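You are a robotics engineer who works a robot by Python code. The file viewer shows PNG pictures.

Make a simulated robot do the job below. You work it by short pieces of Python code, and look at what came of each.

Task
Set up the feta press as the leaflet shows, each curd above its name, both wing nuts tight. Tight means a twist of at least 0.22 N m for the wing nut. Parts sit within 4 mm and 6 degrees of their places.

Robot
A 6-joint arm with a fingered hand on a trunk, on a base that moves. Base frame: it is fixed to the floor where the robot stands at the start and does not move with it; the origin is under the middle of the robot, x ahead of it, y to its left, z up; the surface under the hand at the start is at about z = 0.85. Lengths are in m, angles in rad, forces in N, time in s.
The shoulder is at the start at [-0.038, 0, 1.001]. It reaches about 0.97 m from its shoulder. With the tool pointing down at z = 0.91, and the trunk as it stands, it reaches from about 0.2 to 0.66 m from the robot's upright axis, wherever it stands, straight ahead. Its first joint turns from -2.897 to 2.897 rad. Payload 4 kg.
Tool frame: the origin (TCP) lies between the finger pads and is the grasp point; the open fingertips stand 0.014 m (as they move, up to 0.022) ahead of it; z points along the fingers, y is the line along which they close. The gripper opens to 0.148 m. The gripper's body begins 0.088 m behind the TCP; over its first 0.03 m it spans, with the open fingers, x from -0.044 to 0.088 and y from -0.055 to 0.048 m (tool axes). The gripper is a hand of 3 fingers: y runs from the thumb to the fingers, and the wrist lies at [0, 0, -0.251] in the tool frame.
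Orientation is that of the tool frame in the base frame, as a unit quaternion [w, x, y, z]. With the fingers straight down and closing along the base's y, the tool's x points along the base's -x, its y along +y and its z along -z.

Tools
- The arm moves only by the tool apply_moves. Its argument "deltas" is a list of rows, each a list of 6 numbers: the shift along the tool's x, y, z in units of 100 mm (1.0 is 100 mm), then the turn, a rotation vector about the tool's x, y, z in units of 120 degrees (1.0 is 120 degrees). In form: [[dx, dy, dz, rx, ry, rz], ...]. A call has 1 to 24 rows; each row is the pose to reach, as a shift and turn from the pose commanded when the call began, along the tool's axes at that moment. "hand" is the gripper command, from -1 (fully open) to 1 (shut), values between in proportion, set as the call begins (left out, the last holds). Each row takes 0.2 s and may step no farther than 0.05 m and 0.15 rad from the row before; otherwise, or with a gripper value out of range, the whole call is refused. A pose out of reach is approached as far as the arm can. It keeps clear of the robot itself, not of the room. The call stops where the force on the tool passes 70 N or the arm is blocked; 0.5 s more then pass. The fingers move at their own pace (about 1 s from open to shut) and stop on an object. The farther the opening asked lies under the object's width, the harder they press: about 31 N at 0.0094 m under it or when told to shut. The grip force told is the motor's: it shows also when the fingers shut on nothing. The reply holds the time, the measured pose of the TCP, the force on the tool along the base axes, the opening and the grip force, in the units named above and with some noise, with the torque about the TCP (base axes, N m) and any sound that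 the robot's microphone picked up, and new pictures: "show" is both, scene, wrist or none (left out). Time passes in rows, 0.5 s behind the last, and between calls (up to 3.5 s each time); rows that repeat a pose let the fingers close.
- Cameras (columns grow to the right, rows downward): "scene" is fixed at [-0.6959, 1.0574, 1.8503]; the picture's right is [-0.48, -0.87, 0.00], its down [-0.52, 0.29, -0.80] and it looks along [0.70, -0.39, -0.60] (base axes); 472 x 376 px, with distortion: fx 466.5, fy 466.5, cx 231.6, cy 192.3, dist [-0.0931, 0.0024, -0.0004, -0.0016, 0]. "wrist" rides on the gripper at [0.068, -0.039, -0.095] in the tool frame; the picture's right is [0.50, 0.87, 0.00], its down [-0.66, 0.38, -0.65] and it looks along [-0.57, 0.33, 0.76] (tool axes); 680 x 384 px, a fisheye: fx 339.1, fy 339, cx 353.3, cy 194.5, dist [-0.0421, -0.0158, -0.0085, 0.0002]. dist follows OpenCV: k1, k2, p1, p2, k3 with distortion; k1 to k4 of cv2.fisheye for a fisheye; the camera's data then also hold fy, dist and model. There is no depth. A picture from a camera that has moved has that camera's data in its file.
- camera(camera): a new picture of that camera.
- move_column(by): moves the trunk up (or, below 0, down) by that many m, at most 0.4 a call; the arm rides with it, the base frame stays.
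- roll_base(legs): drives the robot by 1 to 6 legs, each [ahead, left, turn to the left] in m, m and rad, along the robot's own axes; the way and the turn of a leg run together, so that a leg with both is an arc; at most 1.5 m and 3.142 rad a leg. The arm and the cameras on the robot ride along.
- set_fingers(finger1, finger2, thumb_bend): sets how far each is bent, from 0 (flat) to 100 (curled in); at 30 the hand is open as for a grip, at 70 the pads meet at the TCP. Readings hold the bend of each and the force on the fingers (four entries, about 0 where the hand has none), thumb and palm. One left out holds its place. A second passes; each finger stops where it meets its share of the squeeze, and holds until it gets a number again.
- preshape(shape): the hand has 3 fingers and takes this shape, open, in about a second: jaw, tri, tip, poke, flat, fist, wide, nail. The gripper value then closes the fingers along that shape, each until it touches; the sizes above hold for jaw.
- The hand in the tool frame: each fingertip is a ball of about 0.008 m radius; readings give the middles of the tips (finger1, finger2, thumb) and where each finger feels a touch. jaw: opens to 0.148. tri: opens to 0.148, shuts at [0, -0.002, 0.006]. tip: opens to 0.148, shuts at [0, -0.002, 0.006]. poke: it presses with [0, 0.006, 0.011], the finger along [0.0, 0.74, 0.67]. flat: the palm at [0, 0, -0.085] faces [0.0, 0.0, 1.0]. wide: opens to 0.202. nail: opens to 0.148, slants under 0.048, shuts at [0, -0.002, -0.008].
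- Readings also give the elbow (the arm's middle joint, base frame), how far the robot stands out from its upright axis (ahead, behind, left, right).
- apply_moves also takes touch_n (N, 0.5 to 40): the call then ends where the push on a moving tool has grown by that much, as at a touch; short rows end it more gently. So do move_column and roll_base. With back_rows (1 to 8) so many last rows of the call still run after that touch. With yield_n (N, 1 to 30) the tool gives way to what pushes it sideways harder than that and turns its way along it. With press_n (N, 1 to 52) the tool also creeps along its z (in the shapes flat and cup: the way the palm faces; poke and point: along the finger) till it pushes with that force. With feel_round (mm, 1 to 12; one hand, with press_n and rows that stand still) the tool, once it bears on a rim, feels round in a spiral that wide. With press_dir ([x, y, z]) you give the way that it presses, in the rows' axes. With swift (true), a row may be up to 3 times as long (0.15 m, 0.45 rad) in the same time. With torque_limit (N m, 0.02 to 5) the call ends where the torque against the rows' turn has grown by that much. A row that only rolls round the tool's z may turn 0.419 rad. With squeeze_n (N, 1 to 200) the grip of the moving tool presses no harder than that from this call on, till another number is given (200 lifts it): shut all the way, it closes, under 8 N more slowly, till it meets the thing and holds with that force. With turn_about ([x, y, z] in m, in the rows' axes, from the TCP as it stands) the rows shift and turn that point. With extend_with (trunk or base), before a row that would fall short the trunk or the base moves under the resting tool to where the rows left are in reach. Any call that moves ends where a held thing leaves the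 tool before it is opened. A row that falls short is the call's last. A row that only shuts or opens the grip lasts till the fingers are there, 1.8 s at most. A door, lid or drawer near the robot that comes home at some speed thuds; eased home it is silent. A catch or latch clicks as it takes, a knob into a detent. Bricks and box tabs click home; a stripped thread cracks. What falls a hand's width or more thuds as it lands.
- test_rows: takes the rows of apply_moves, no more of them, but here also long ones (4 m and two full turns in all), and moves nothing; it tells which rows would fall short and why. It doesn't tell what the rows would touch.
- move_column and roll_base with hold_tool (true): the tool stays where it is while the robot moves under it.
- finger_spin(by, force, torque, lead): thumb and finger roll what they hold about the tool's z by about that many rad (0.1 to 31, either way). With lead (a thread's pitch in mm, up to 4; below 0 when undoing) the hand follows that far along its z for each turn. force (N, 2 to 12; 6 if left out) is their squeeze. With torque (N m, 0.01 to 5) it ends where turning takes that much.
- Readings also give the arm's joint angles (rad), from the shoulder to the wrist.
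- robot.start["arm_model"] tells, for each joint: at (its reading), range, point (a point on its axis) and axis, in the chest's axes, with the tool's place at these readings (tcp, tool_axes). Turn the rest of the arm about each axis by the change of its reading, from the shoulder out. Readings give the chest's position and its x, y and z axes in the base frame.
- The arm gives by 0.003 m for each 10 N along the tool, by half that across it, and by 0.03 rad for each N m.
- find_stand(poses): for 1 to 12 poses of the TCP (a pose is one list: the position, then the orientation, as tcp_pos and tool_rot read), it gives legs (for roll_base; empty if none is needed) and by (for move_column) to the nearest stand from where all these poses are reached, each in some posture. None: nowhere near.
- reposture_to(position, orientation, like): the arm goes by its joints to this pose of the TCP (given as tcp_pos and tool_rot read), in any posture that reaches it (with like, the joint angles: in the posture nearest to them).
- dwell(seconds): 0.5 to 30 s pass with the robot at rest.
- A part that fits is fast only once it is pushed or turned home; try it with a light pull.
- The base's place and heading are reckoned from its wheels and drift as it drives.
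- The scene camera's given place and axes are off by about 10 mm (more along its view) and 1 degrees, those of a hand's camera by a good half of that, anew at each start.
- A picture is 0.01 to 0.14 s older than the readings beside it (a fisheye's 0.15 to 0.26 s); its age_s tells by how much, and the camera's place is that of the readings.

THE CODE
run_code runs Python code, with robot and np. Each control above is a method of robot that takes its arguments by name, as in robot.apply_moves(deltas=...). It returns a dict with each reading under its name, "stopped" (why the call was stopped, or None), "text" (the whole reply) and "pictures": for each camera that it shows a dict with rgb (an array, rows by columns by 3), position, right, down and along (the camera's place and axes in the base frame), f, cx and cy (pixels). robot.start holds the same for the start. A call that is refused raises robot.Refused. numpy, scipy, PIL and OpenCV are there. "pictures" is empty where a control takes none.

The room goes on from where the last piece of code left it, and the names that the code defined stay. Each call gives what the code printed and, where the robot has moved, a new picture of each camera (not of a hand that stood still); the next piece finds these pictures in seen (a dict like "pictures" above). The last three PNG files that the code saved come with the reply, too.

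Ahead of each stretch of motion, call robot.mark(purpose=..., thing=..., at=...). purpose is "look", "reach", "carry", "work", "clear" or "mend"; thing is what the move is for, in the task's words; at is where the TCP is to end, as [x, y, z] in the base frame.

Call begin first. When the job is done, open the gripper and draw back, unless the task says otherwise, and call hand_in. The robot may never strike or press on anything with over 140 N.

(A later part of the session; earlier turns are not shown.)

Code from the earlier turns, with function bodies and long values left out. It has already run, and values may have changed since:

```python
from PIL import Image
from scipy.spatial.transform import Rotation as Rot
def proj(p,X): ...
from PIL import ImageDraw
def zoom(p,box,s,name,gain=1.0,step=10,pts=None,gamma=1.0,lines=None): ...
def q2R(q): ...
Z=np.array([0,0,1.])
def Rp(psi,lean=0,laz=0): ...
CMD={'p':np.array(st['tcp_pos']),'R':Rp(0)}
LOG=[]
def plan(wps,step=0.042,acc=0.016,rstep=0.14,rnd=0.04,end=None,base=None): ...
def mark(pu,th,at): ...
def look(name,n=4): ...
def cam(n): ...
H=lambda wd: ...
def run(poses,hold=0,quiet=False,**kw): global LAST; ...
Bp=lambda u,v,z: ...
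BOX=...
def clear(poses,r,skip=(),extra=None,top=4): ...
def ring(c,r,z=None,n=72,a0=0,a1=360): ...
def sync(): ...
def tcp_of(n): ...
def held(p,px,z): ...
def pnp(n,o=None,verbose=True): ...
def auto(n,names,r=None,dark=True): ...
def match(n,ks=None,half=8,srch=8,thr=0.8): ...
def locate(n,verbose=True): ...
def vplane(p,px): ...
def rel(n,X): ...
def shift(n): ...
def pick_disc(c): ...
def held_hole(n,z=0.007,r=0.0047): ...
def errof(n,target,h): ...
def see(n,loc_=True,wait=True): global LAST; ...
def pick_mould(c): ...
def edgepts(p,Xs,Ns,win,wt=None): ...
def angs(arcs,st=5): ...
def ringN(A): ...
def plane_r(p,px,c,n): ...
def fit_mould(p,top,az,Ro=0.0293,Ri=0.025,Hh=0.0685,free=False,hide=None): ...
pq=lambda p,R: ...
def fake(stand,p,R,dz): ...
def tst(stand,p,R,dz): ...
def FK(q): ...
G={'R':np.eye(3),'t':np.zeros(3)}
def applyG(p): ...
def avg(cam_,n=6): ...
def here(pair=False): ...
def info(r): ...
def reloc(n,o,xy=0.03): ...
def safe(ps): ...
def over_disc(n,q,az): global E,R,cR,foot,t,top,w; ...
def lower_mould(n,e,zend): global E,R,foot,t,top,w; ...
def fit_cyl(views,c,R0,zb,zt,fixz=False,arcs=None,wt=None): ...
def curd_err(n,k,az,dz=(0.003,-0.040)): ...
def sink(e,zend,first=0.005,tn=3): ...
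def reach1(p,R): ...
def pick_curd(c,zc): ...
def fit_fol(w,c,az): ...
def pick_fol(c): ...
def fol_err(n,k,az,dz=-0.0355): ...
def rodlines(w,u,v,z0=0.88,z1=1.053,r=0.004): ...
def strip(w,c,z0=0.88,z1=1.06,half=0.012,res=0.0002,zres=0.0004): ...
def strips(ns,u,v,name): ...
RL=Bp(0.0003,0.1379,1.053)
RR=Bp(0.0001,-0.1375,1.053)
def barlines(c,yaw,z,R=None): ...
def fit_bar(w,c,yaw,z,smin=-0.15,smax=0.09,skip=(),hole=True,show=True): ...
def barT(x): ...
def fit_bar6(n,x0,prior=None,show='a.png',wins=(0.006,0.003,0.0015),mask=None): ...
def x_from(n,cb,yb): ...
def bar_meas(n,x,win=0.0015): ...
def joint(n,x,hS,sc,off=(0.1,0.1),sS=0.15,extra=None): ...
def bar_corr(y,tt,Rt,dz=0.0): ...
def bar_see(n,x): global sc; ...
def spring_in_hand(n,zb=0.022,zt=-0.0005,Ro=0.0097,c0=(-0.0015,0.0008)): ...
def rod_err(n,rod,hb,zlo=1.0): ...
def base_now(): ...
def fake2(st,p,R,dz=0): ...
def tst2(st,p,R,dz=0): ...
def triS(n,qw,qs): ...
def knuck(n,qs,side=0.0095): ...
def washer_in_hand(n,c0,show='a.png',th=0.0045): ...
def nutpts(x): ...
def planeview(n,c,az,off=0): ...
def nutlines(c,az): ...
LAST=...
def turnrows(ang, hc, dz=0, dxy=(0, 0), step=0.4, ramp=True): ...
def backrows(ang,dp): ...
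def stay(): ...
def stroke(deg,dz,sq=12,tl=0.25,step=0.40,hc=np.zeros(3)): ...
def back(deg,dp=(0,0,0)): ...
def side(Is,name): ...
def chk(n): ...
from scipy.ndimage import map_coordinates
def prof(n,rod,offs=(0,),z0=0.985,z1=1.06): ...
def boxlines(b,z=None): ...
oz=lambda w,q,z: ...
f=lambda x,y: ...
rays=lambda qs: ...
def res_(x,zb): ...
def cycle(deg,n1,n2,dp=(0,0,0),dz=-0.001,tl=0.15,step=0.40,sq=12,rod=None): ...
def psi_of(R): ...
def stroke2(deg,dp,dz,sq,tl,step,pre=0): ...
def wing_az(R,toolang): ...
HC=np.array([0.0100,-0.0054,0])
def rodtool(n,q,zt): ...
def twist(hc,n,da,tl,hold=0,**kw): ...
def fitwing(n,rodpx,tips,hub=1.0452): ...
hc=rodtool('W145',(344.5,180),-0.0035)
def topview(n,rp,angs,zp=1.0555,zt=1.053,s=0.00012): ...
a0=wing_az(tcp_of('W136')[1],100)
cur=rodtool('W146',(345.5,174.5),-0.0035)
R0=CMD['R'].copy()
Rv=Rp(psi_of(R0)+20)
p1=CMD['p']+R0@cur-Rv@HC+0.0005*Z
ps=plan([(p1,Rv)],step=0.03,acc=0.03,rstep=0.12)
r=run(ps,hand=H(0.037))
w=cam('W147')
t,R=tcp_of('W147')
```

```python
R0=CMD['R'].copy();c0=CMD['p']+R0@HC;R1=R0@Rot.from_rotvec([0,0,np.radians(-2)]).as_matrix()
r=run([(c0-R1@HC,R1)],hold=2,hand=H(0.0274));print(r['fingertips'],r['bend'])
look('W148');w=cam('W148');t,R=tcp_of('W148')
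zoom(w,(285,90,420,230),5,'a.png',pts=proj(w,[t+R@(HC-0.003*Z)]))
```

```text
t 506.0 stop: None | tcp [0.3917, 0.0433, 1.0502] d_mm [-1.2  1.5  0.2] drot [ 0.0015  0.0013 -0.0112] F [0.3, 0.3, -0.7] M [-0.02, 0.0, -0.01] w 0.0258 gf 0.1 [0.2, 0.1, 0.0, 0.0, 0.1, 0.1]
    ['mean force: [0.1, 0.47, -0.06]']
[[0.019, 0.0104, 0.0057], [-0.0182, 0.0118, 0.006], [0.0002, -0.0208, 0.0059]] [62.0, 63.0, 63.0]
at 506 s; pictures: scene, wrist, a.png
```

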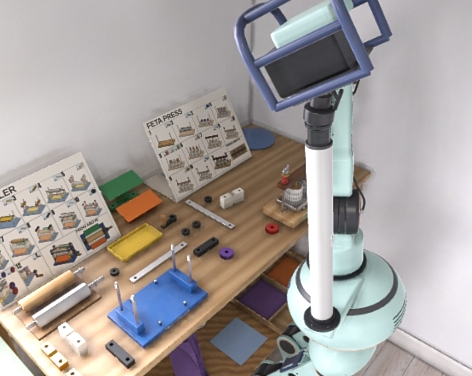

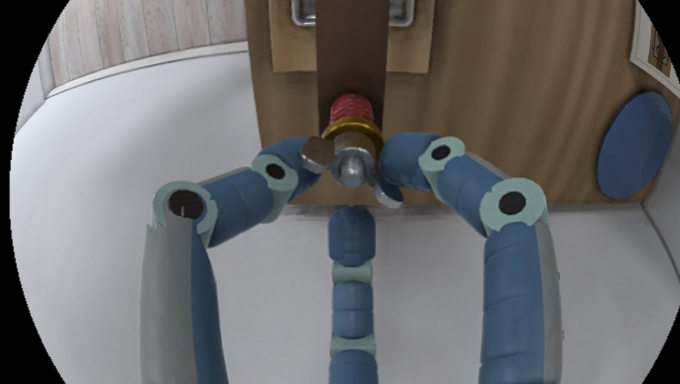

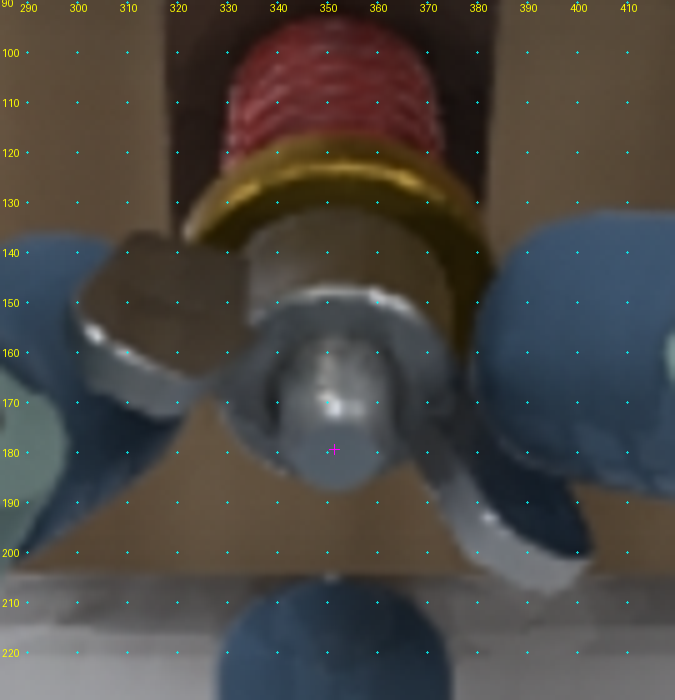

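```python
hc=rodtool('W148',(351.8,181),-0.003);print(hc);hc[2]=0
r=twist(hc,24,0.025,0.40)
print(r['text'])
look('W149');zoom(cam('W149'),(285,90,420,230),5,'a.png')
```

```text
[ 0.0094 -0.005  -0.003 ]
t 512.0 stop: stopped in row 18: the torque grew by the amount asked; the commanded pose is now the measured one | tcp [0.387, 0.0409, 1.0517] d_mm [-1.7 -0.3  1.7] drot [-0.0047  0.0042 -0.0052] F [-1.3, -3.4, 0.2] M [0.09, -0.04, 0.24] w 0.0266 gf 0.7 [4.7, 0.0, 0.0, 0.0, 8.0, 0.0]
    ['touch: [[0.019, 0.0108, 0.0065], -, [0.003, -0.0245, -0.0035]]']
turned deg 22.116170892049777 M about rod 0.22870659721925365 tips [[0.0254, 0.0078, 0.0067], [-0.0165, 0.0104, 0.0054], [0.0005, -0.0181, 0.0049]]
t: 512.0
tcp_pos: [0.3846, 0.0525, 1.0517]
tool_rot: [0.001, 0.874, 0.487, -0.003]
wrist_force: [-1.3, -3.4, 0.2]
moment: [0.09, -0.04, 0.24]
width: 0.0266
finger_force: 0.7
shape: jaw
bend: [60.0, 64.0, 63.0]
finger forces: [4.7, 0.0, 0.0, 0.0, 8.0, 0.0]
fingertips: [[0.0254, 0.0078, 0.0067], [-0.0165, 0.0104, 0.0054], [0.0005, -0.0181, 0.0049]]
touch: [[0.019, 0.0108, 0.0065], -, [0.003, -0.0245, -0.0035]]
joint angles: [1.236, 0.365, 0.0, 1.656, 0.152, 1.077, -0.258]
elbow: [0.1609, 0.2841, 1.4358]
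joints allow a turn about the tool's z of: [3.142, -2.618]
trunk travel left (down, up): [-0.26, 0.057]
robot x, y, heading: [0.0185, 0.3883, 0.488]
stands out: [0.26, 0.288, 0.329, 0.528]
chest position: [-0.0336, 0.3606, 1.1131]
chest axes: [[0.8713, 0.4684, -0.1463], [-0.4735, 0.8808, 0.0002], [0.129, 0.0691, 0.9892]]
stopped in row 18: the torque grew by the amount asked; the commanded pose is now the measured one
at 512 s; pictures: scene, wrist, a.png
```

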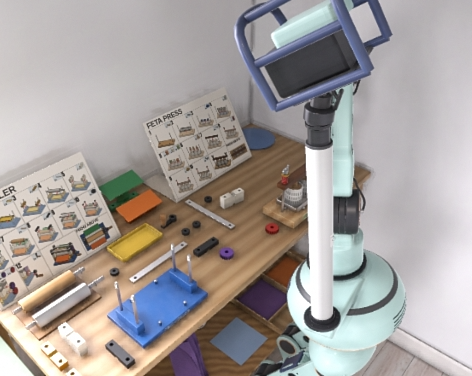

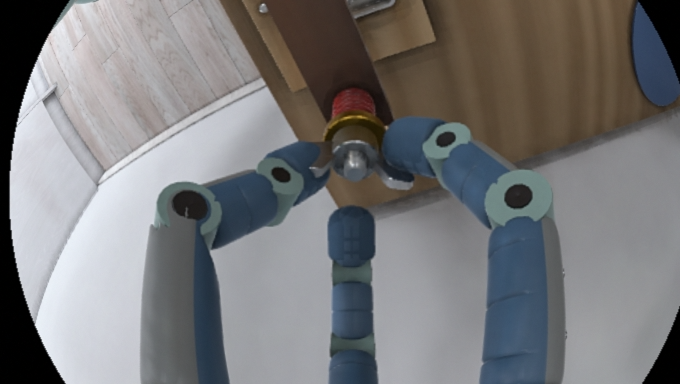

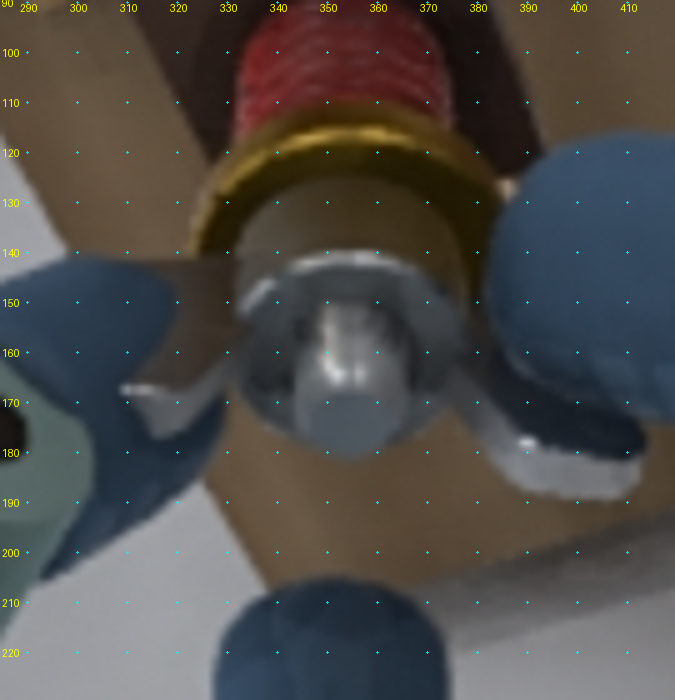

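```python
cur=rodtool('W149',(354,175),-0.002);print(cur);cur[2]=0
R0=CMD['R'].copy();Rv=Rp(psi_of(R0)+19)
p1=CMD['p']+R0@cur-Rv@HC-0.0007*Z
ps=plan([(p1,Rv)],step=0.03,acc=0.03,rstep=0.12)
r=run(ps,hand=H(0.037))
r=run(stay(),hold=2,hand=H(0.0274));print(r['fingertips'],r['bend'])
look('W150');w=cam('W150');t,R=tcp_of('W150')
zoom(w,(285,90,420,230),5,'a.png',pts=proj(w,[t+R@(HC-0.003*Z)]),lines=[proj(w,l) for l in nutlines(t+R@(HC+0.0048*Z),wing_az(R,90))])
```

```text
[ 0.0114 -0.0052 -0.002 ]
t 513.0 stop: None | tcp [0.3904, 0.0452, 1.0515] d_mm [-1.1  2.8  0.6] drot [-0.0025  0.0031 -0.0108] F [-0.5, -0.3, -0.6] M [-0.01, 0.05, 0.04] w 0.0378 gf 0.0 [0.0, 0.0, 0.0, 0.0, 0.7, 0.0]
    ['touch: [-, -, [0.0051, -0.0261, 0.0034]]']
t 514.3 stop: None | tcp [0.3901, 0.0452, 1.0513] d_mm [-1.4  2.8  0.4] drot [-0.0025  0.0031 -0.0093] F [-0.2, -1.3, 0.2] M [0.02, -0.04, 0.1] w 0.0272 gf 2.1 [2.8, 0.1, 0.1, 0.0, 3.4, 0.0]
    ['mean force: [-0.13, -0.29, -0.02]', 'touch: [[0.0118, 0.0102, 0.0047], -, [0.0071, -0.0233, -0.001]]']
[[0.0183, 0.0103, 0.0048], [-0.0129, 0.0077, 0.0036], [0.0, -0.0204, 0.0051]] [64.0, 67.0, 62.0]
at 514 s; pictures: scene, wrist, a.png
```

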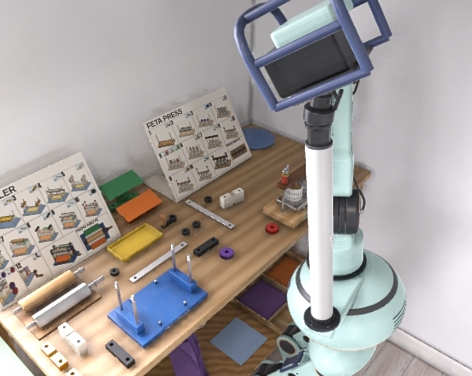

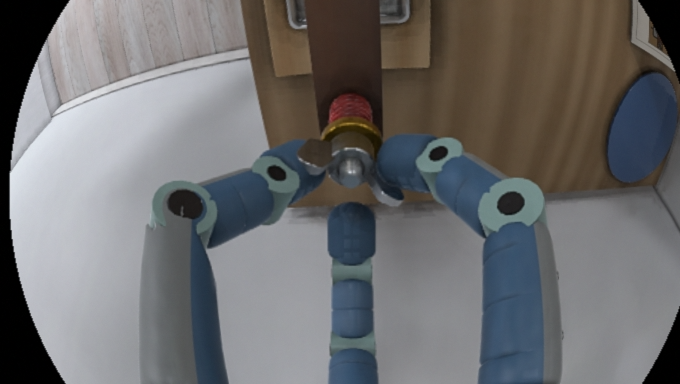

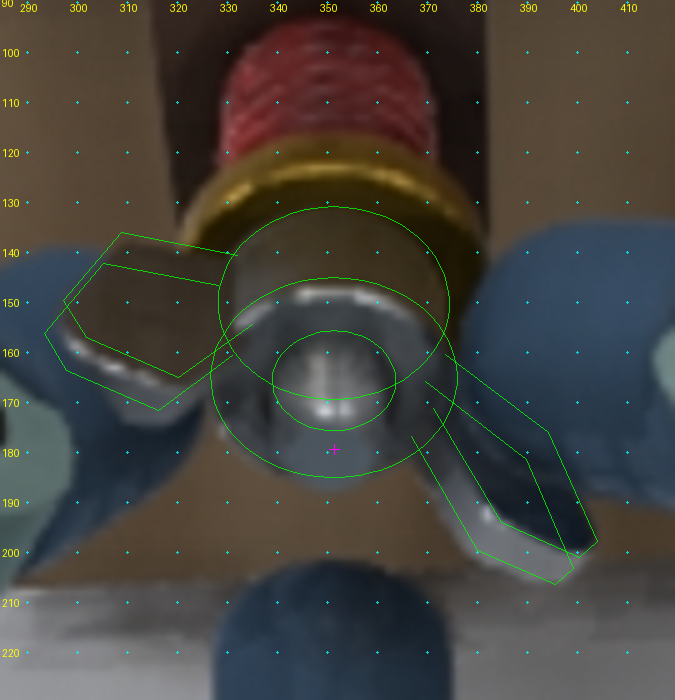

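```python
hc=rodtool('W150',(350.5,181),-0.002);print(hc);hc[2]=0
c0=CMD['p']+CMD['R']@hc;R0=CMD['R'].copy();ps=[]
for a in (0.08,0.16,0.215,0.245):
    R=R0@Rot.from_rotvec([0,0,a]).as_matrix();ps.append((c0-R@hc,R))
q0=LAST['joint angles'][-1]
r=run(ps,torque_limit=0.5)
if r['stopped']: CMD['R']=G['R']@q2R(r['tool_rot']);CMD['p']=G['R']@np.array(r['tcp_pos'])+G['t']
Rm=q2R(r['tool_rot']);print('M about rod',(np.array(r['moment'])+np.cross(-Rm@hc,np.array(r['wrist_force'])))[2]);print(r['text'])
look('W151');zoom(cam('W151'),(285,90,420,230),5,'a.png')
```

```text
[ 0.0085 -0.005  -0.002 ]
t 515.4 stop: None | tcp [0.3878, 0.0411, 1.0512] d_mm [-1.4 -0.8  0.3] drot [ 0.0011 -0.0017  0.0043] F [-1.7, -6.1, 2.6] M [0.1, -0.08, 0.32] w 0.0266 gf 0.8 [4.6, 0.0, 0.2, 0.1, 10.8, 0.0]
    ['touch: [[0.0177, 0.0102, 0.0065], -, [0.0042, -0.0246, -0.0043]]']
M about rod 0.2996106021357434
t: 515.4
tcp_pos: [0.3854, 0.0527, 1.0512]
tool_rot: [0.0, 0.851, 0.525, 0.001]
wrist_force: [-1.7, -6.1, 2.6]
moment: [0.1, -0.08, 0.32]
width: 0.0266
finger_force: 0.8
shape: jaw
bend: [61.0, 65.0, 63.0]
finger forces: [4.6, 0.0, 0.2, 0.1, 10.8, 0.0]
fingertips: [[0.0233, 0.0096, 0.0068], [-0.0162, 0.0091, 0.0054], [-0.0003, -0.0189, 0.0052]]
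touch: [[0.0177, 0.0102, 0.0065], -, [0.0042, -0.0246, -0.0043]]
joint angles: [1.234, 0.367, 0.0, 1.656, 0.159, 1.075, -0.349]
elbow: [0.1587, 0.2849, 1.4329]
joints allow a turn about the tool's z of: [3.316, -2.618]
trunk travel left (down, up): [-0.26, 0.057]
robot x, y, heading: [0.0185, 0.3881, 0.486]
stands out: [0.26, 0.288, 0.328, 0.529]
chest position: [-0.0339, 0.3601, 1.113]
chest axes: [[0.8715, 0.4682, -0.1461], [-0.4732, 0.8809, 0.0004], [0.1289, 0.0687, 0.9893]]
at 515 s; pictures: scene, wrist, a.png
```

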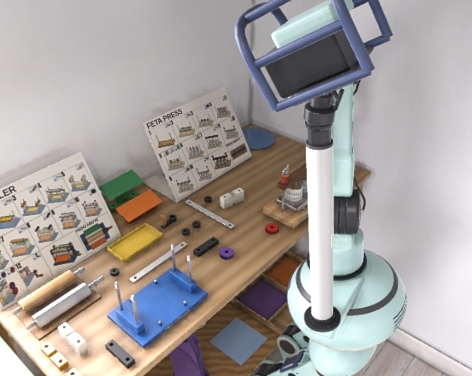

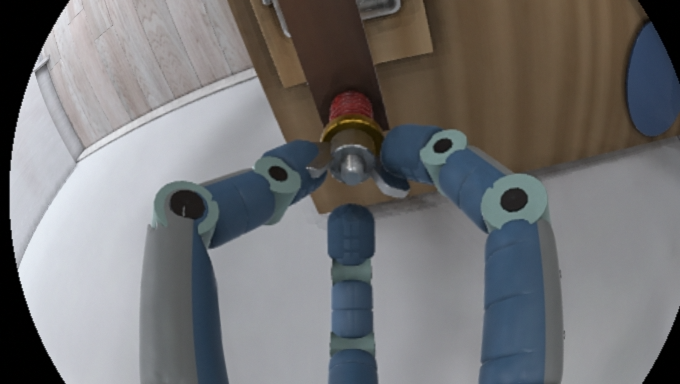

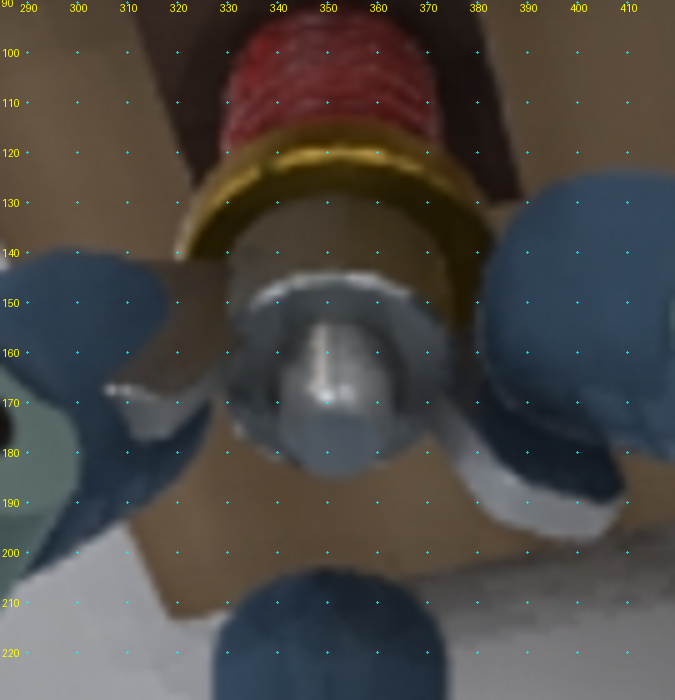

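```python
cur=rodtool('W151',(351.5,178.5),-0.002);print(cur);cur[2]=0
R0=CMD['R'].copy();Rv=Rp(psi_of(R0)+23)
p1=CMD['p']+R0@cur-Rv@HC-0.0003*Z
ps=plan([(p1,Rv)],step=0.03,acc=0.03,rstep=0.14)
r=run(ps,hand=H(0.036))
r=run(stay(),hold=1,hand=H(0.0285));print(r['fingertips'],r['bend'])
look('W152');w=cam('W152');t,R=tcp_of('W152')
zoom(w,(285,90,420,230),5,'a.png',pts=proj(w,[t+R@(HC-0.002*Z)]),lines=[proj(w,l) for l in nutlines(t+R@(HC+0.0058*Z),wing_az(R,99))])
```

```text
[ 0.0097 -0.0052 -0.002 ]
t 516.4 stop: None | tcp [0.3936, 0.0435, 1.0507] d_mm [0.  0.9 0.1] drot [ 0.0001  0.0028 -0.0104] F [0.3, -0.2, -0.6] M [-0.01, -0.04, 0.02] w 0.0355 gf 0.1 [0.0, 0.0, 0.0, 0.1, 0.1, 0.0]
t 517.5 stop: None | tcp [0.3933, 0.0432, 1.0509] d_mm [-0.3  0.6  0.3] drot [-0.0056  0.003  -0.0132] F [0.3, -0.2, -0.3] M [-0.02, 0.03, 0.01] w 0.0278 gf 0.1 [0.0, 0.0, 0.1, 0.0, 0.0, 0.1]
    ['mean force: [0.41, 0.58, -0.21]']
[[0.0197, 0.012, 0.0064], [-0.0189, 0.0107, 0.006], [-0.0006, -0.0224, 0.0077]] [62.0, 63.0, 63.0]
at 517 s; pictures: scene, wrist, a.png
```

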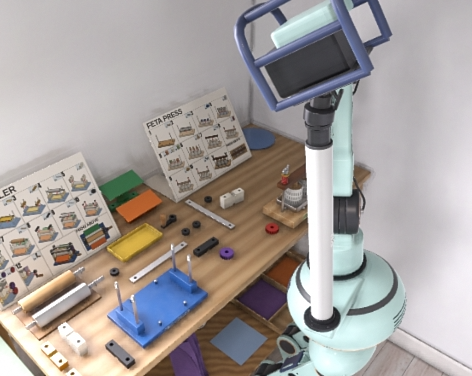

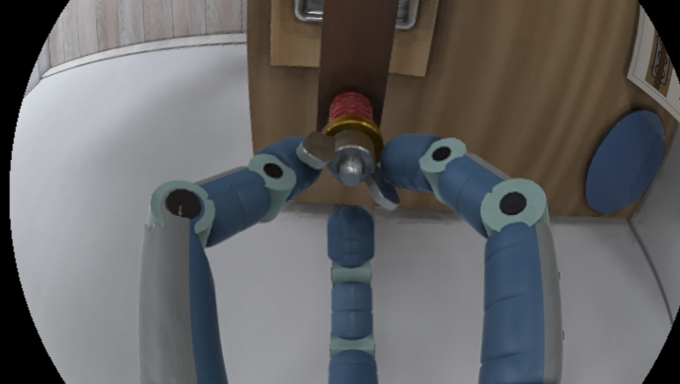

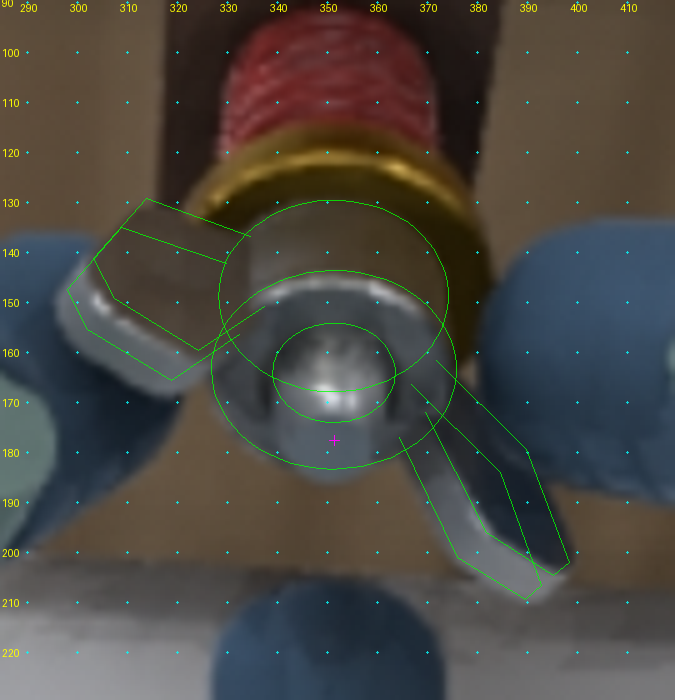

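```python
hc=rodtool('W152',(350.5,179.5),-0.002);print(hc);hc[2]=0
c0=CMD['p']+CMD['R']@hc;R0=CMD['R'].copy();ps=[]
for a in (0.10,0.20,0.29,0.355,0.40):
    R=R0@Rot.from_rotvec([0,0,a]).as_matrix();ps.append((c0-R@hc,R))
r=run(ps,torque_limit=0.6)
if r['stopped']: CMD['R']=G['R']@q2R(r['tool_rot']);CMD['p']=G['R']@np.array(r['tcp_pos'])+G['t']
Rm=q2R(r['tool_rot']);print('M about rod',(np.array(r['moment'])+np.cross(-Rm@hc,np.array(r['wrist_force'])))[2]);print(r['text'])
look('W153');zoom(cam('W153'),(285,90,420,230),5,'a.png')
```

```text
[ 0.0091 -0.0053 -0.002 ]
t 519.0 stop: None | tcp [0.3875, 0.0397, 1.0504] d_mm [-2.1 -1.8 -0.2] drot [-0.0038  0.0023 -0.0005] F [-4.0, -6.2, -0.6] M [0.03, -0.02, 0.43] w 0.03 gf 0.2 [5.3, 0.0, 0.0, 0.0, 12.4, 0.0]
    ['touch: [[0.0191, 0.0121, 0.0069], -, [0.0051, -0.0273, -0.0022]]']
M about rod 0.3844108984441873
t: 519.0
tcp_pos: [0.3851, 0.0513, 1.0504]
tool_rot: [0.001, 0.853, 0.523, -0.002]
wrist_force: [-4.0, -6.2, -0.6]
moment: [0.03, -0.02, 0.43]
width: 0.03
finger_force: 0.2
shape: jaw
bend: [60.0, 62.0, 62.0]
finger forces: [5.3, 0.0, 0.0, 0.0, 12.4, 0.0]
fingertips: [[0.0238, 0.0101, 0.0071], [-0.0189, 0.0107, 0.006], [-0.0001, -0.0223, 0.0069]]
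touch: [[0.0191, 0.0121, 0.0069], -, [0.0051, -0.0273, -0.0022]]
joint angles: [1.234, 0.37, 0.0, 1.651, 0.155, 1.077, -0.34]
elbow: [0.1616, 0.2806, 1.4329]
joints allow a turn about the tool's z of: [3.316, -2.618]
trunk travel left (down, up): [-0.26, 0.057]
robot x, y, heading: [0.0185, 0.3881, 0.486]
stands out: [0.26, 0.288, 0.328, 0.532]
chest position: [-0.034, 0.3601, 1.113]
chest axes: [[0.8715, 0.4682, -0.146], [-0.4732, 0.881, 0.0004], [0.1288, 0.0687, 0.9893]]
at 519 s; pictures: scene, wrist, a.png
```

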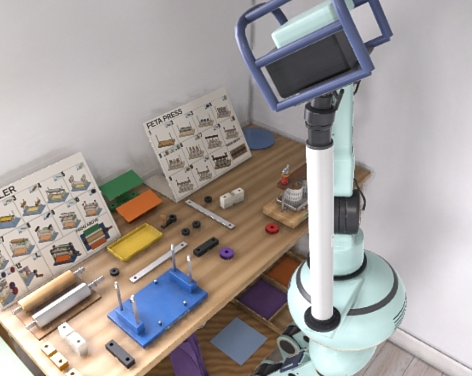

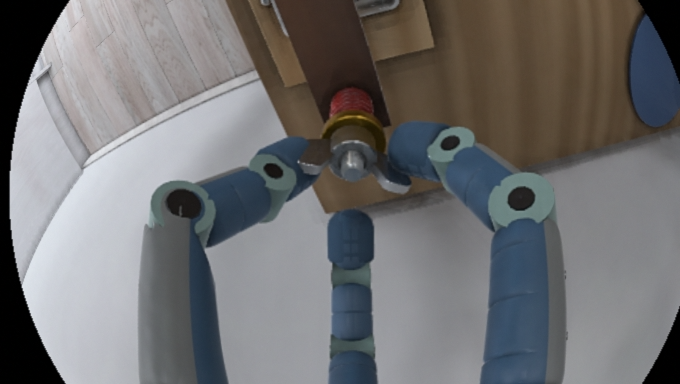

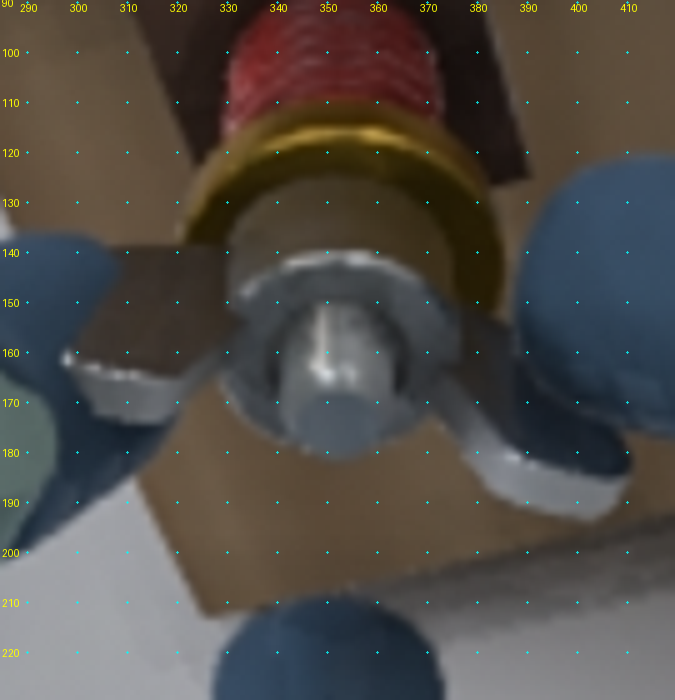

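```python
hc=rodtool('W153',(352,174.5),-0.0025);print(hc);hc[2]=0
c0=CMD['p']+CMD['R']@hc;R0=CMD['R'].copy();ps=[]
for k in (0.5,1):
    R=R0@Rot.from_rotvec([0,0,0.06*k]).as_matrix();ps.append((c0-R@hc+R0@np.array([-0.0013,-0.0006,0])*k,R))
r=run(ps,torque_limit=0.25)
if r['stopped']: CMD['R']=G['R']@q2R(r['tool_rot']);CMD['p']=G['R']@np.array(r['tcp_pos'])+G['t']
Rm=q2R(r['tool_rot']);print('M about rod',(np.array(r['moment'])+np.cross(-Rm@hc,np.array(r['wrist_force'])))[2]);print(r['text'])
look('W154');zoom(cam('W154'),(285,90,420,230),5,'a.png')
```

```text
[ 0.0116 -0.0061 -0.0025]
t 519.9 stop: None | tcp [0.3873, 0.0403, 1.0515] d_mm [-0.3 -0.3  0.9] drot [ 0.0037 -0.0025  0.0049] F [-3.1, -3.1, 0.2] M [0.1, -0.07, 0.54] w 0.0288 gf 0.1 [10.4, 0.0, 0.1, 0.0, 14.2, 0.0]
    ['touch: [[0.0184, 0.0124, 0.0068], -, [0.0046, -0.0266, -0.0017]]']
M about rod 0.5011697510723718
t: 519.9
tcp_pos: [0.3849, 0.0519, 1.0515]
tool_rot: [-0.001, 0.866, 0.499, 0.002]
wrist_force: [-3.1, -3.1, 0.2]
moment: [0.1, -0.07, 0.54]
width: 0.0288
finger_force: 0.1
shape: jaw
bend: [60.0, 62.0, 62.0]
finger forces: [10.4, 0.0, 0.1, 0.0, 14.2, 0.0]
fingertips: [[0.0236, 0.0105, 0.0063], [-0.0189, 0.0107, 0.006], [-0.0001, -0.0223, 0.0069]]
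touch: [[0.0184, 0.0124, 0.0068], -, [0.0046, -0.0266, -0.0017]]
joint angles: [1.239, 0.37, 0.0, 1.651, 0.162, 1.08, -0.295]
elbow: [0.1614, 0.2811, 1.4336]
joints allow a turn about the tool's z of: [3.142, -2.618]
trunk travel left (down, up): [-0.26, 0.057]
robot x, y, heading: [0.0185, 0.3882, 0.488]
stands out: [0.26, 0.288, 0.329, 0.531]
chest position: [-0.0338, 0.3605, 1.113]
chest axes: [[0.8714, 0.4684, -0.1462], [-0.4734, 0.8808, 0.0002], [0.1289, 0.0691, 0.9893]]
at 520 s; pictures: scene, wrist, a.png
```

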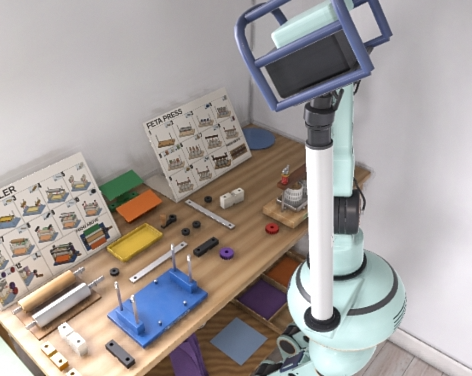

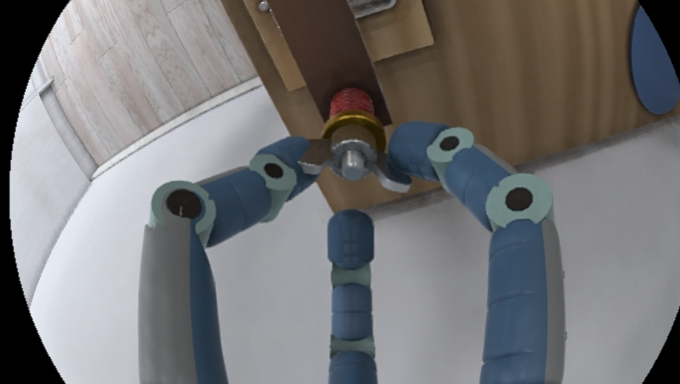

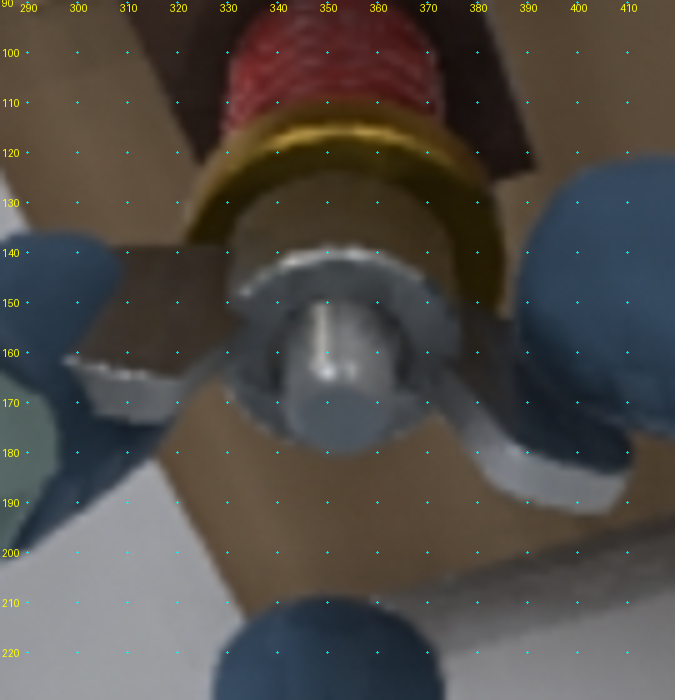

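```python
p0=CMD['p'].copy();R0=CMD['R'].copy()
Ra=R0@Rot.from_rotvec([0,0,-0.14]).as_matrix();c0=p0+R0@hc
first=[(c0-Ra@hc,Ra)]*2
base={'p':first[0][0],'R':Ra}
end=Bp(-0.10,-0.02,1.15)
ps=first+plan([([p0[0],p0[1],1.125],Rp(psi_of(Ra)+20)),(end,Rp(-10))],step=0.04,acc=0.014,rstep=0.148,rnd=0.03,end=0.014,base=base)
ok=safe(ps);m=clear(ps[2:],0.082,top=5)
if ok and m>0.005:
    mark('clear','wing nut',end)
    r=run(ps,hand=-1)
    see('W155');w=cam('W155')
    zoom(w,(140,0,560,260),3,'a.png',step=0)
print([l for t_ in LOG[-25:] for l in t_.split('\n') if any(k in l.lower() for k in ('sound','heard','crack','click','thud','micro'))])
```

```text
14 rows [('nutR', (0.033, 0)), ('rodR', (0.051, 0)), ('sprR', (0.051, 0)), ('bar', (0.058, 0)), ('mR', (0.094, 0))]
t 523.6 stop: None | tcp [0.2546, 0.1361, 1.1491] d_mm [ 0.6  4.1 -0.9] drot [ 0.0022  0.0018 -0.0081] F [0.2, 0.5, 0.6] M [-0.02, 0.02, 0.01] w 0.1471 gf 0.1 [0.0, 0.0, 0.0, 0.1, 0.0, 0.1]
pnp [-0.0004  0.0016 -0.0002  0.0011  0.0011  0.0025] sd [0.0007 0.0007 0.0007] {'wbR': (-0.2, -0.2), 'bFR': (0.6, 1.8), 'gR': (0.2, 0.0), 'gP': (0.1, -0.2), 'bk2': (-0.3, 0.1), 's1b': (-0.4, 0.6), 'n3': (0.8, -1.0), 'wbL': (0.2, 0.1), 'bFL': (-0.4, 0.5), 'pFR': (-0.2, -0.3), 'pFL': (0.3, -0.2)}
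[]
at 524 s; pictures: scene, wrist, a.png
```

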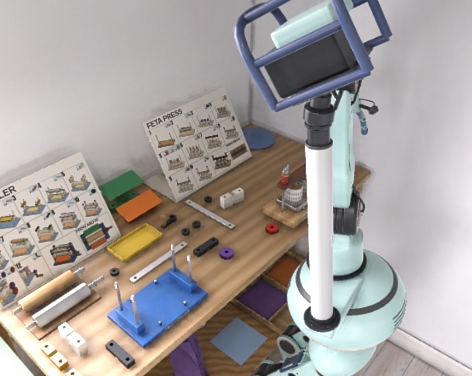

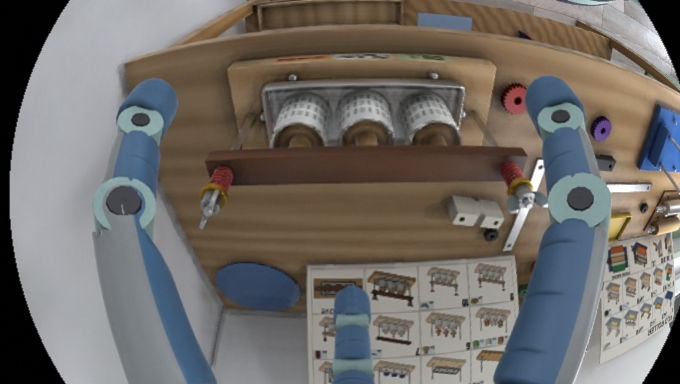

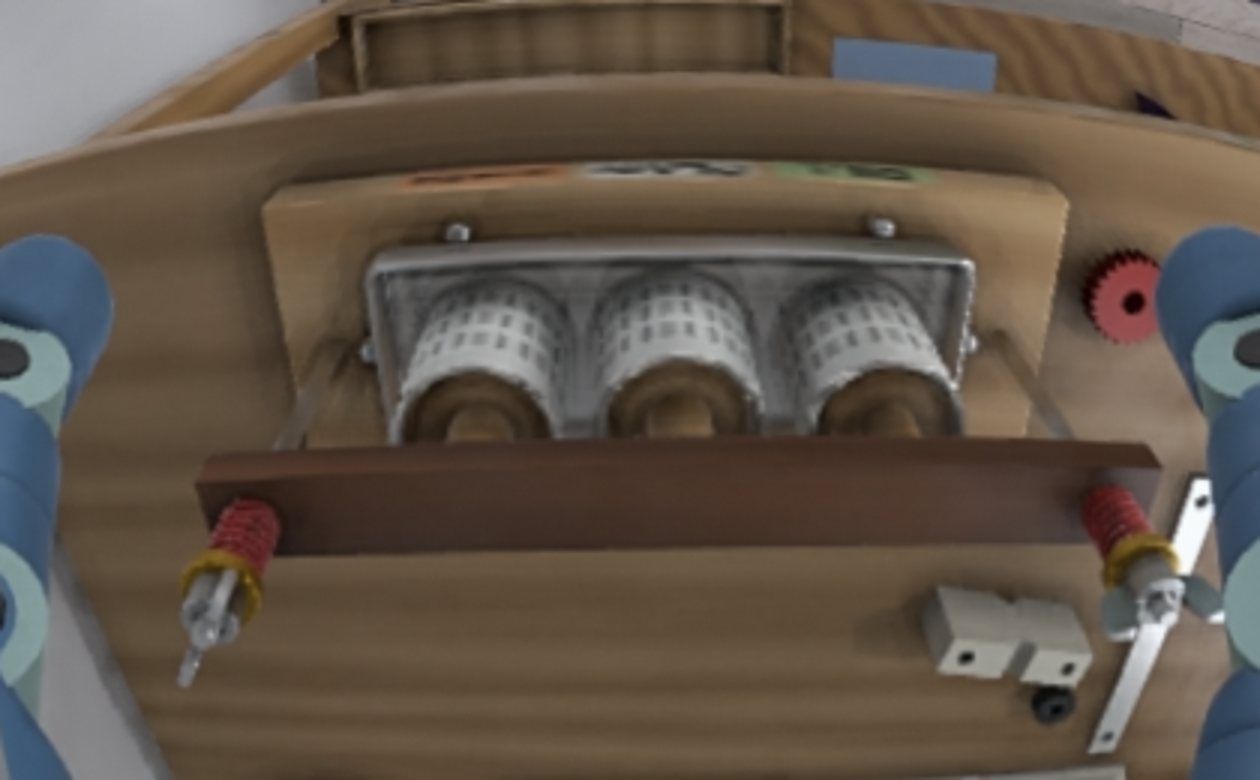

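```python
w=cam('W155')
L=[proj(w,ring(Bp(0,v,0.95),0.029)) for v in (-0.072,0,0.072)]+[proj(w,boxlines((-0.015,0.015,-0.1545,0.1545,0.998))),proj(w,boxlines(BOX['tray'],0.897)),proj(w,boxlines(BOX['board']))]
L+=[proj(w,ring(rod,0.013,1.034)) for rod in (RL,RR)]
zoom(w,(185,45,565,240),3.4,'a.png',step=0,lines=L)
s0=robot.start['pictures']['scene']['rgb'];s1=avg('scene',6)['rgb']
side([Image.fromarray(np.clip(s,0,255).astype(np.uint8)).crop((0,80,380,376)).resize((760,592),Image.BICUBIC) for s in (s0,s1)],'b.png')
zoom(w,(295,250,530,384),5,None,step=0).rotate(180).save('c.png')
```

```text
at 524 s; pictures: a.png, b.png, c.png
```

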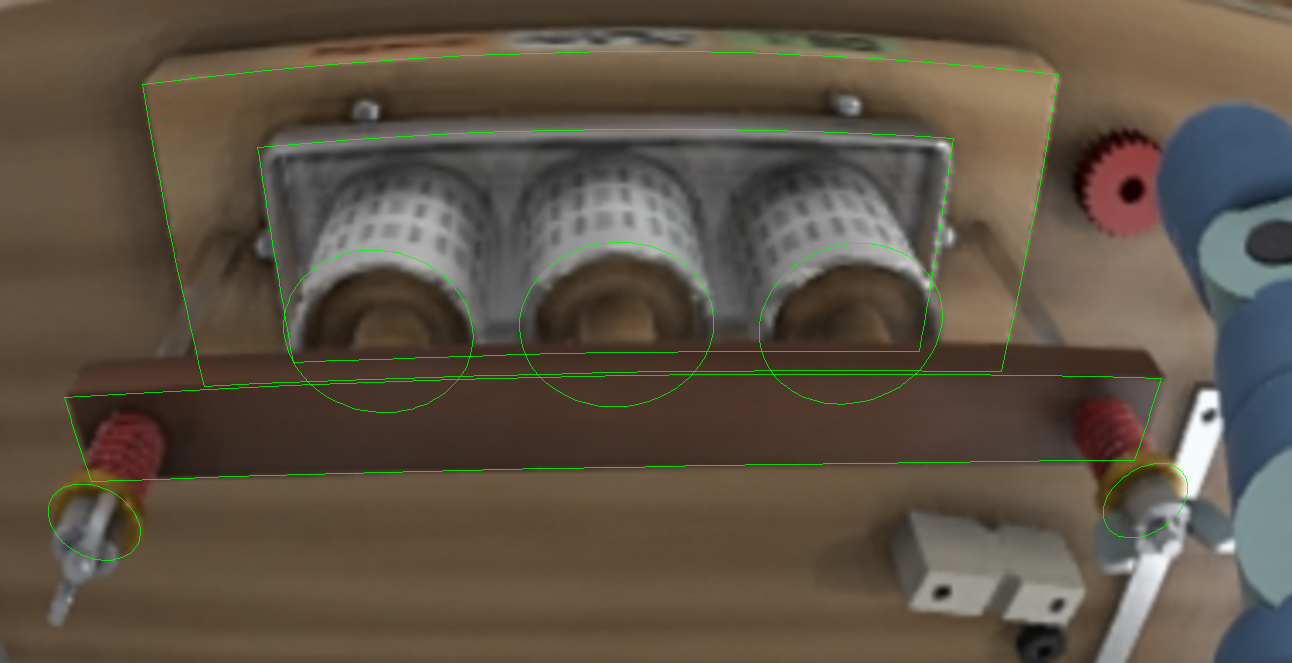

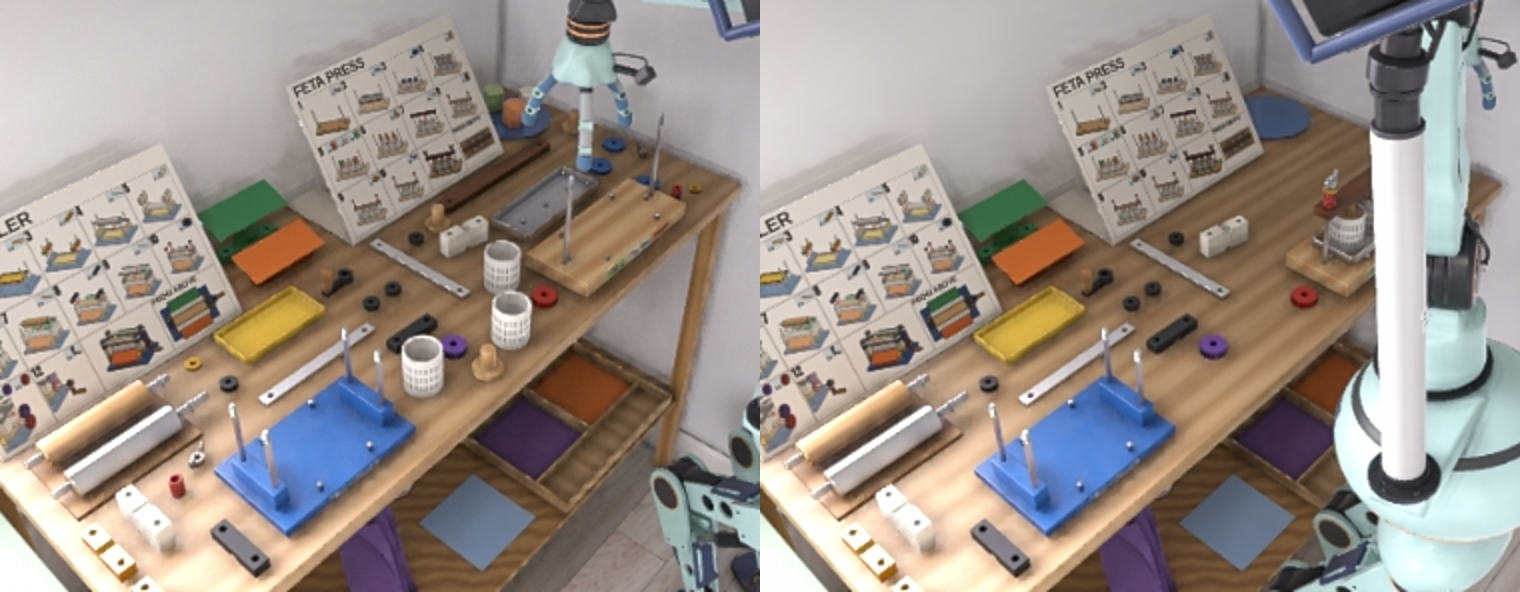

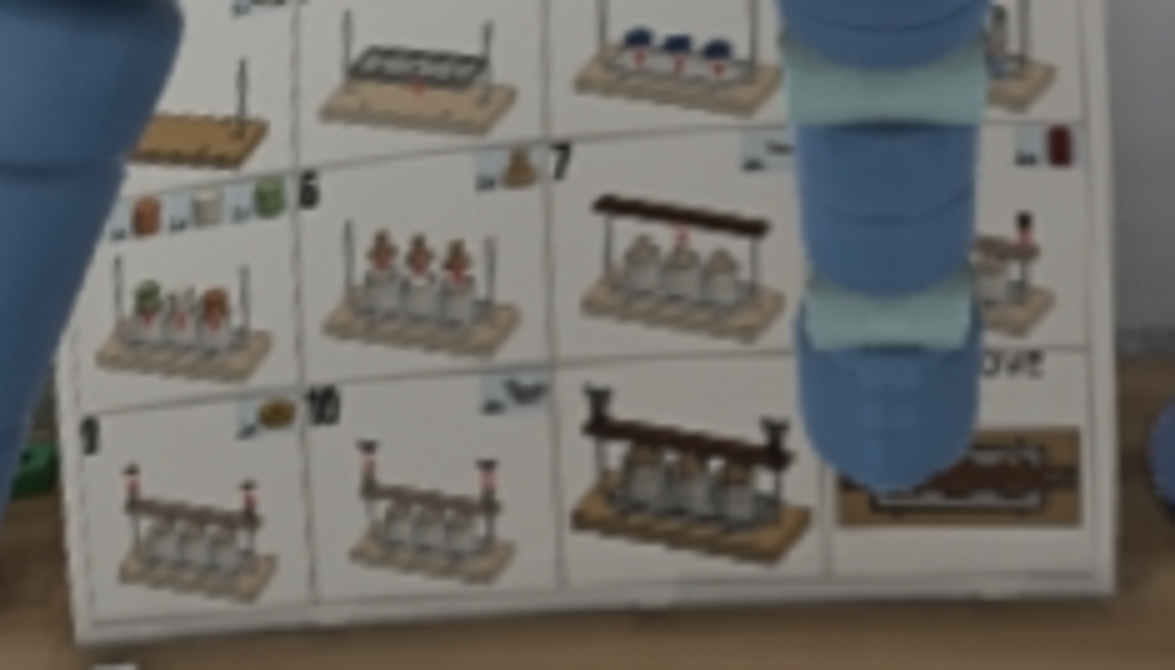

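Request:
hand_in()

```text
Handed in.
```

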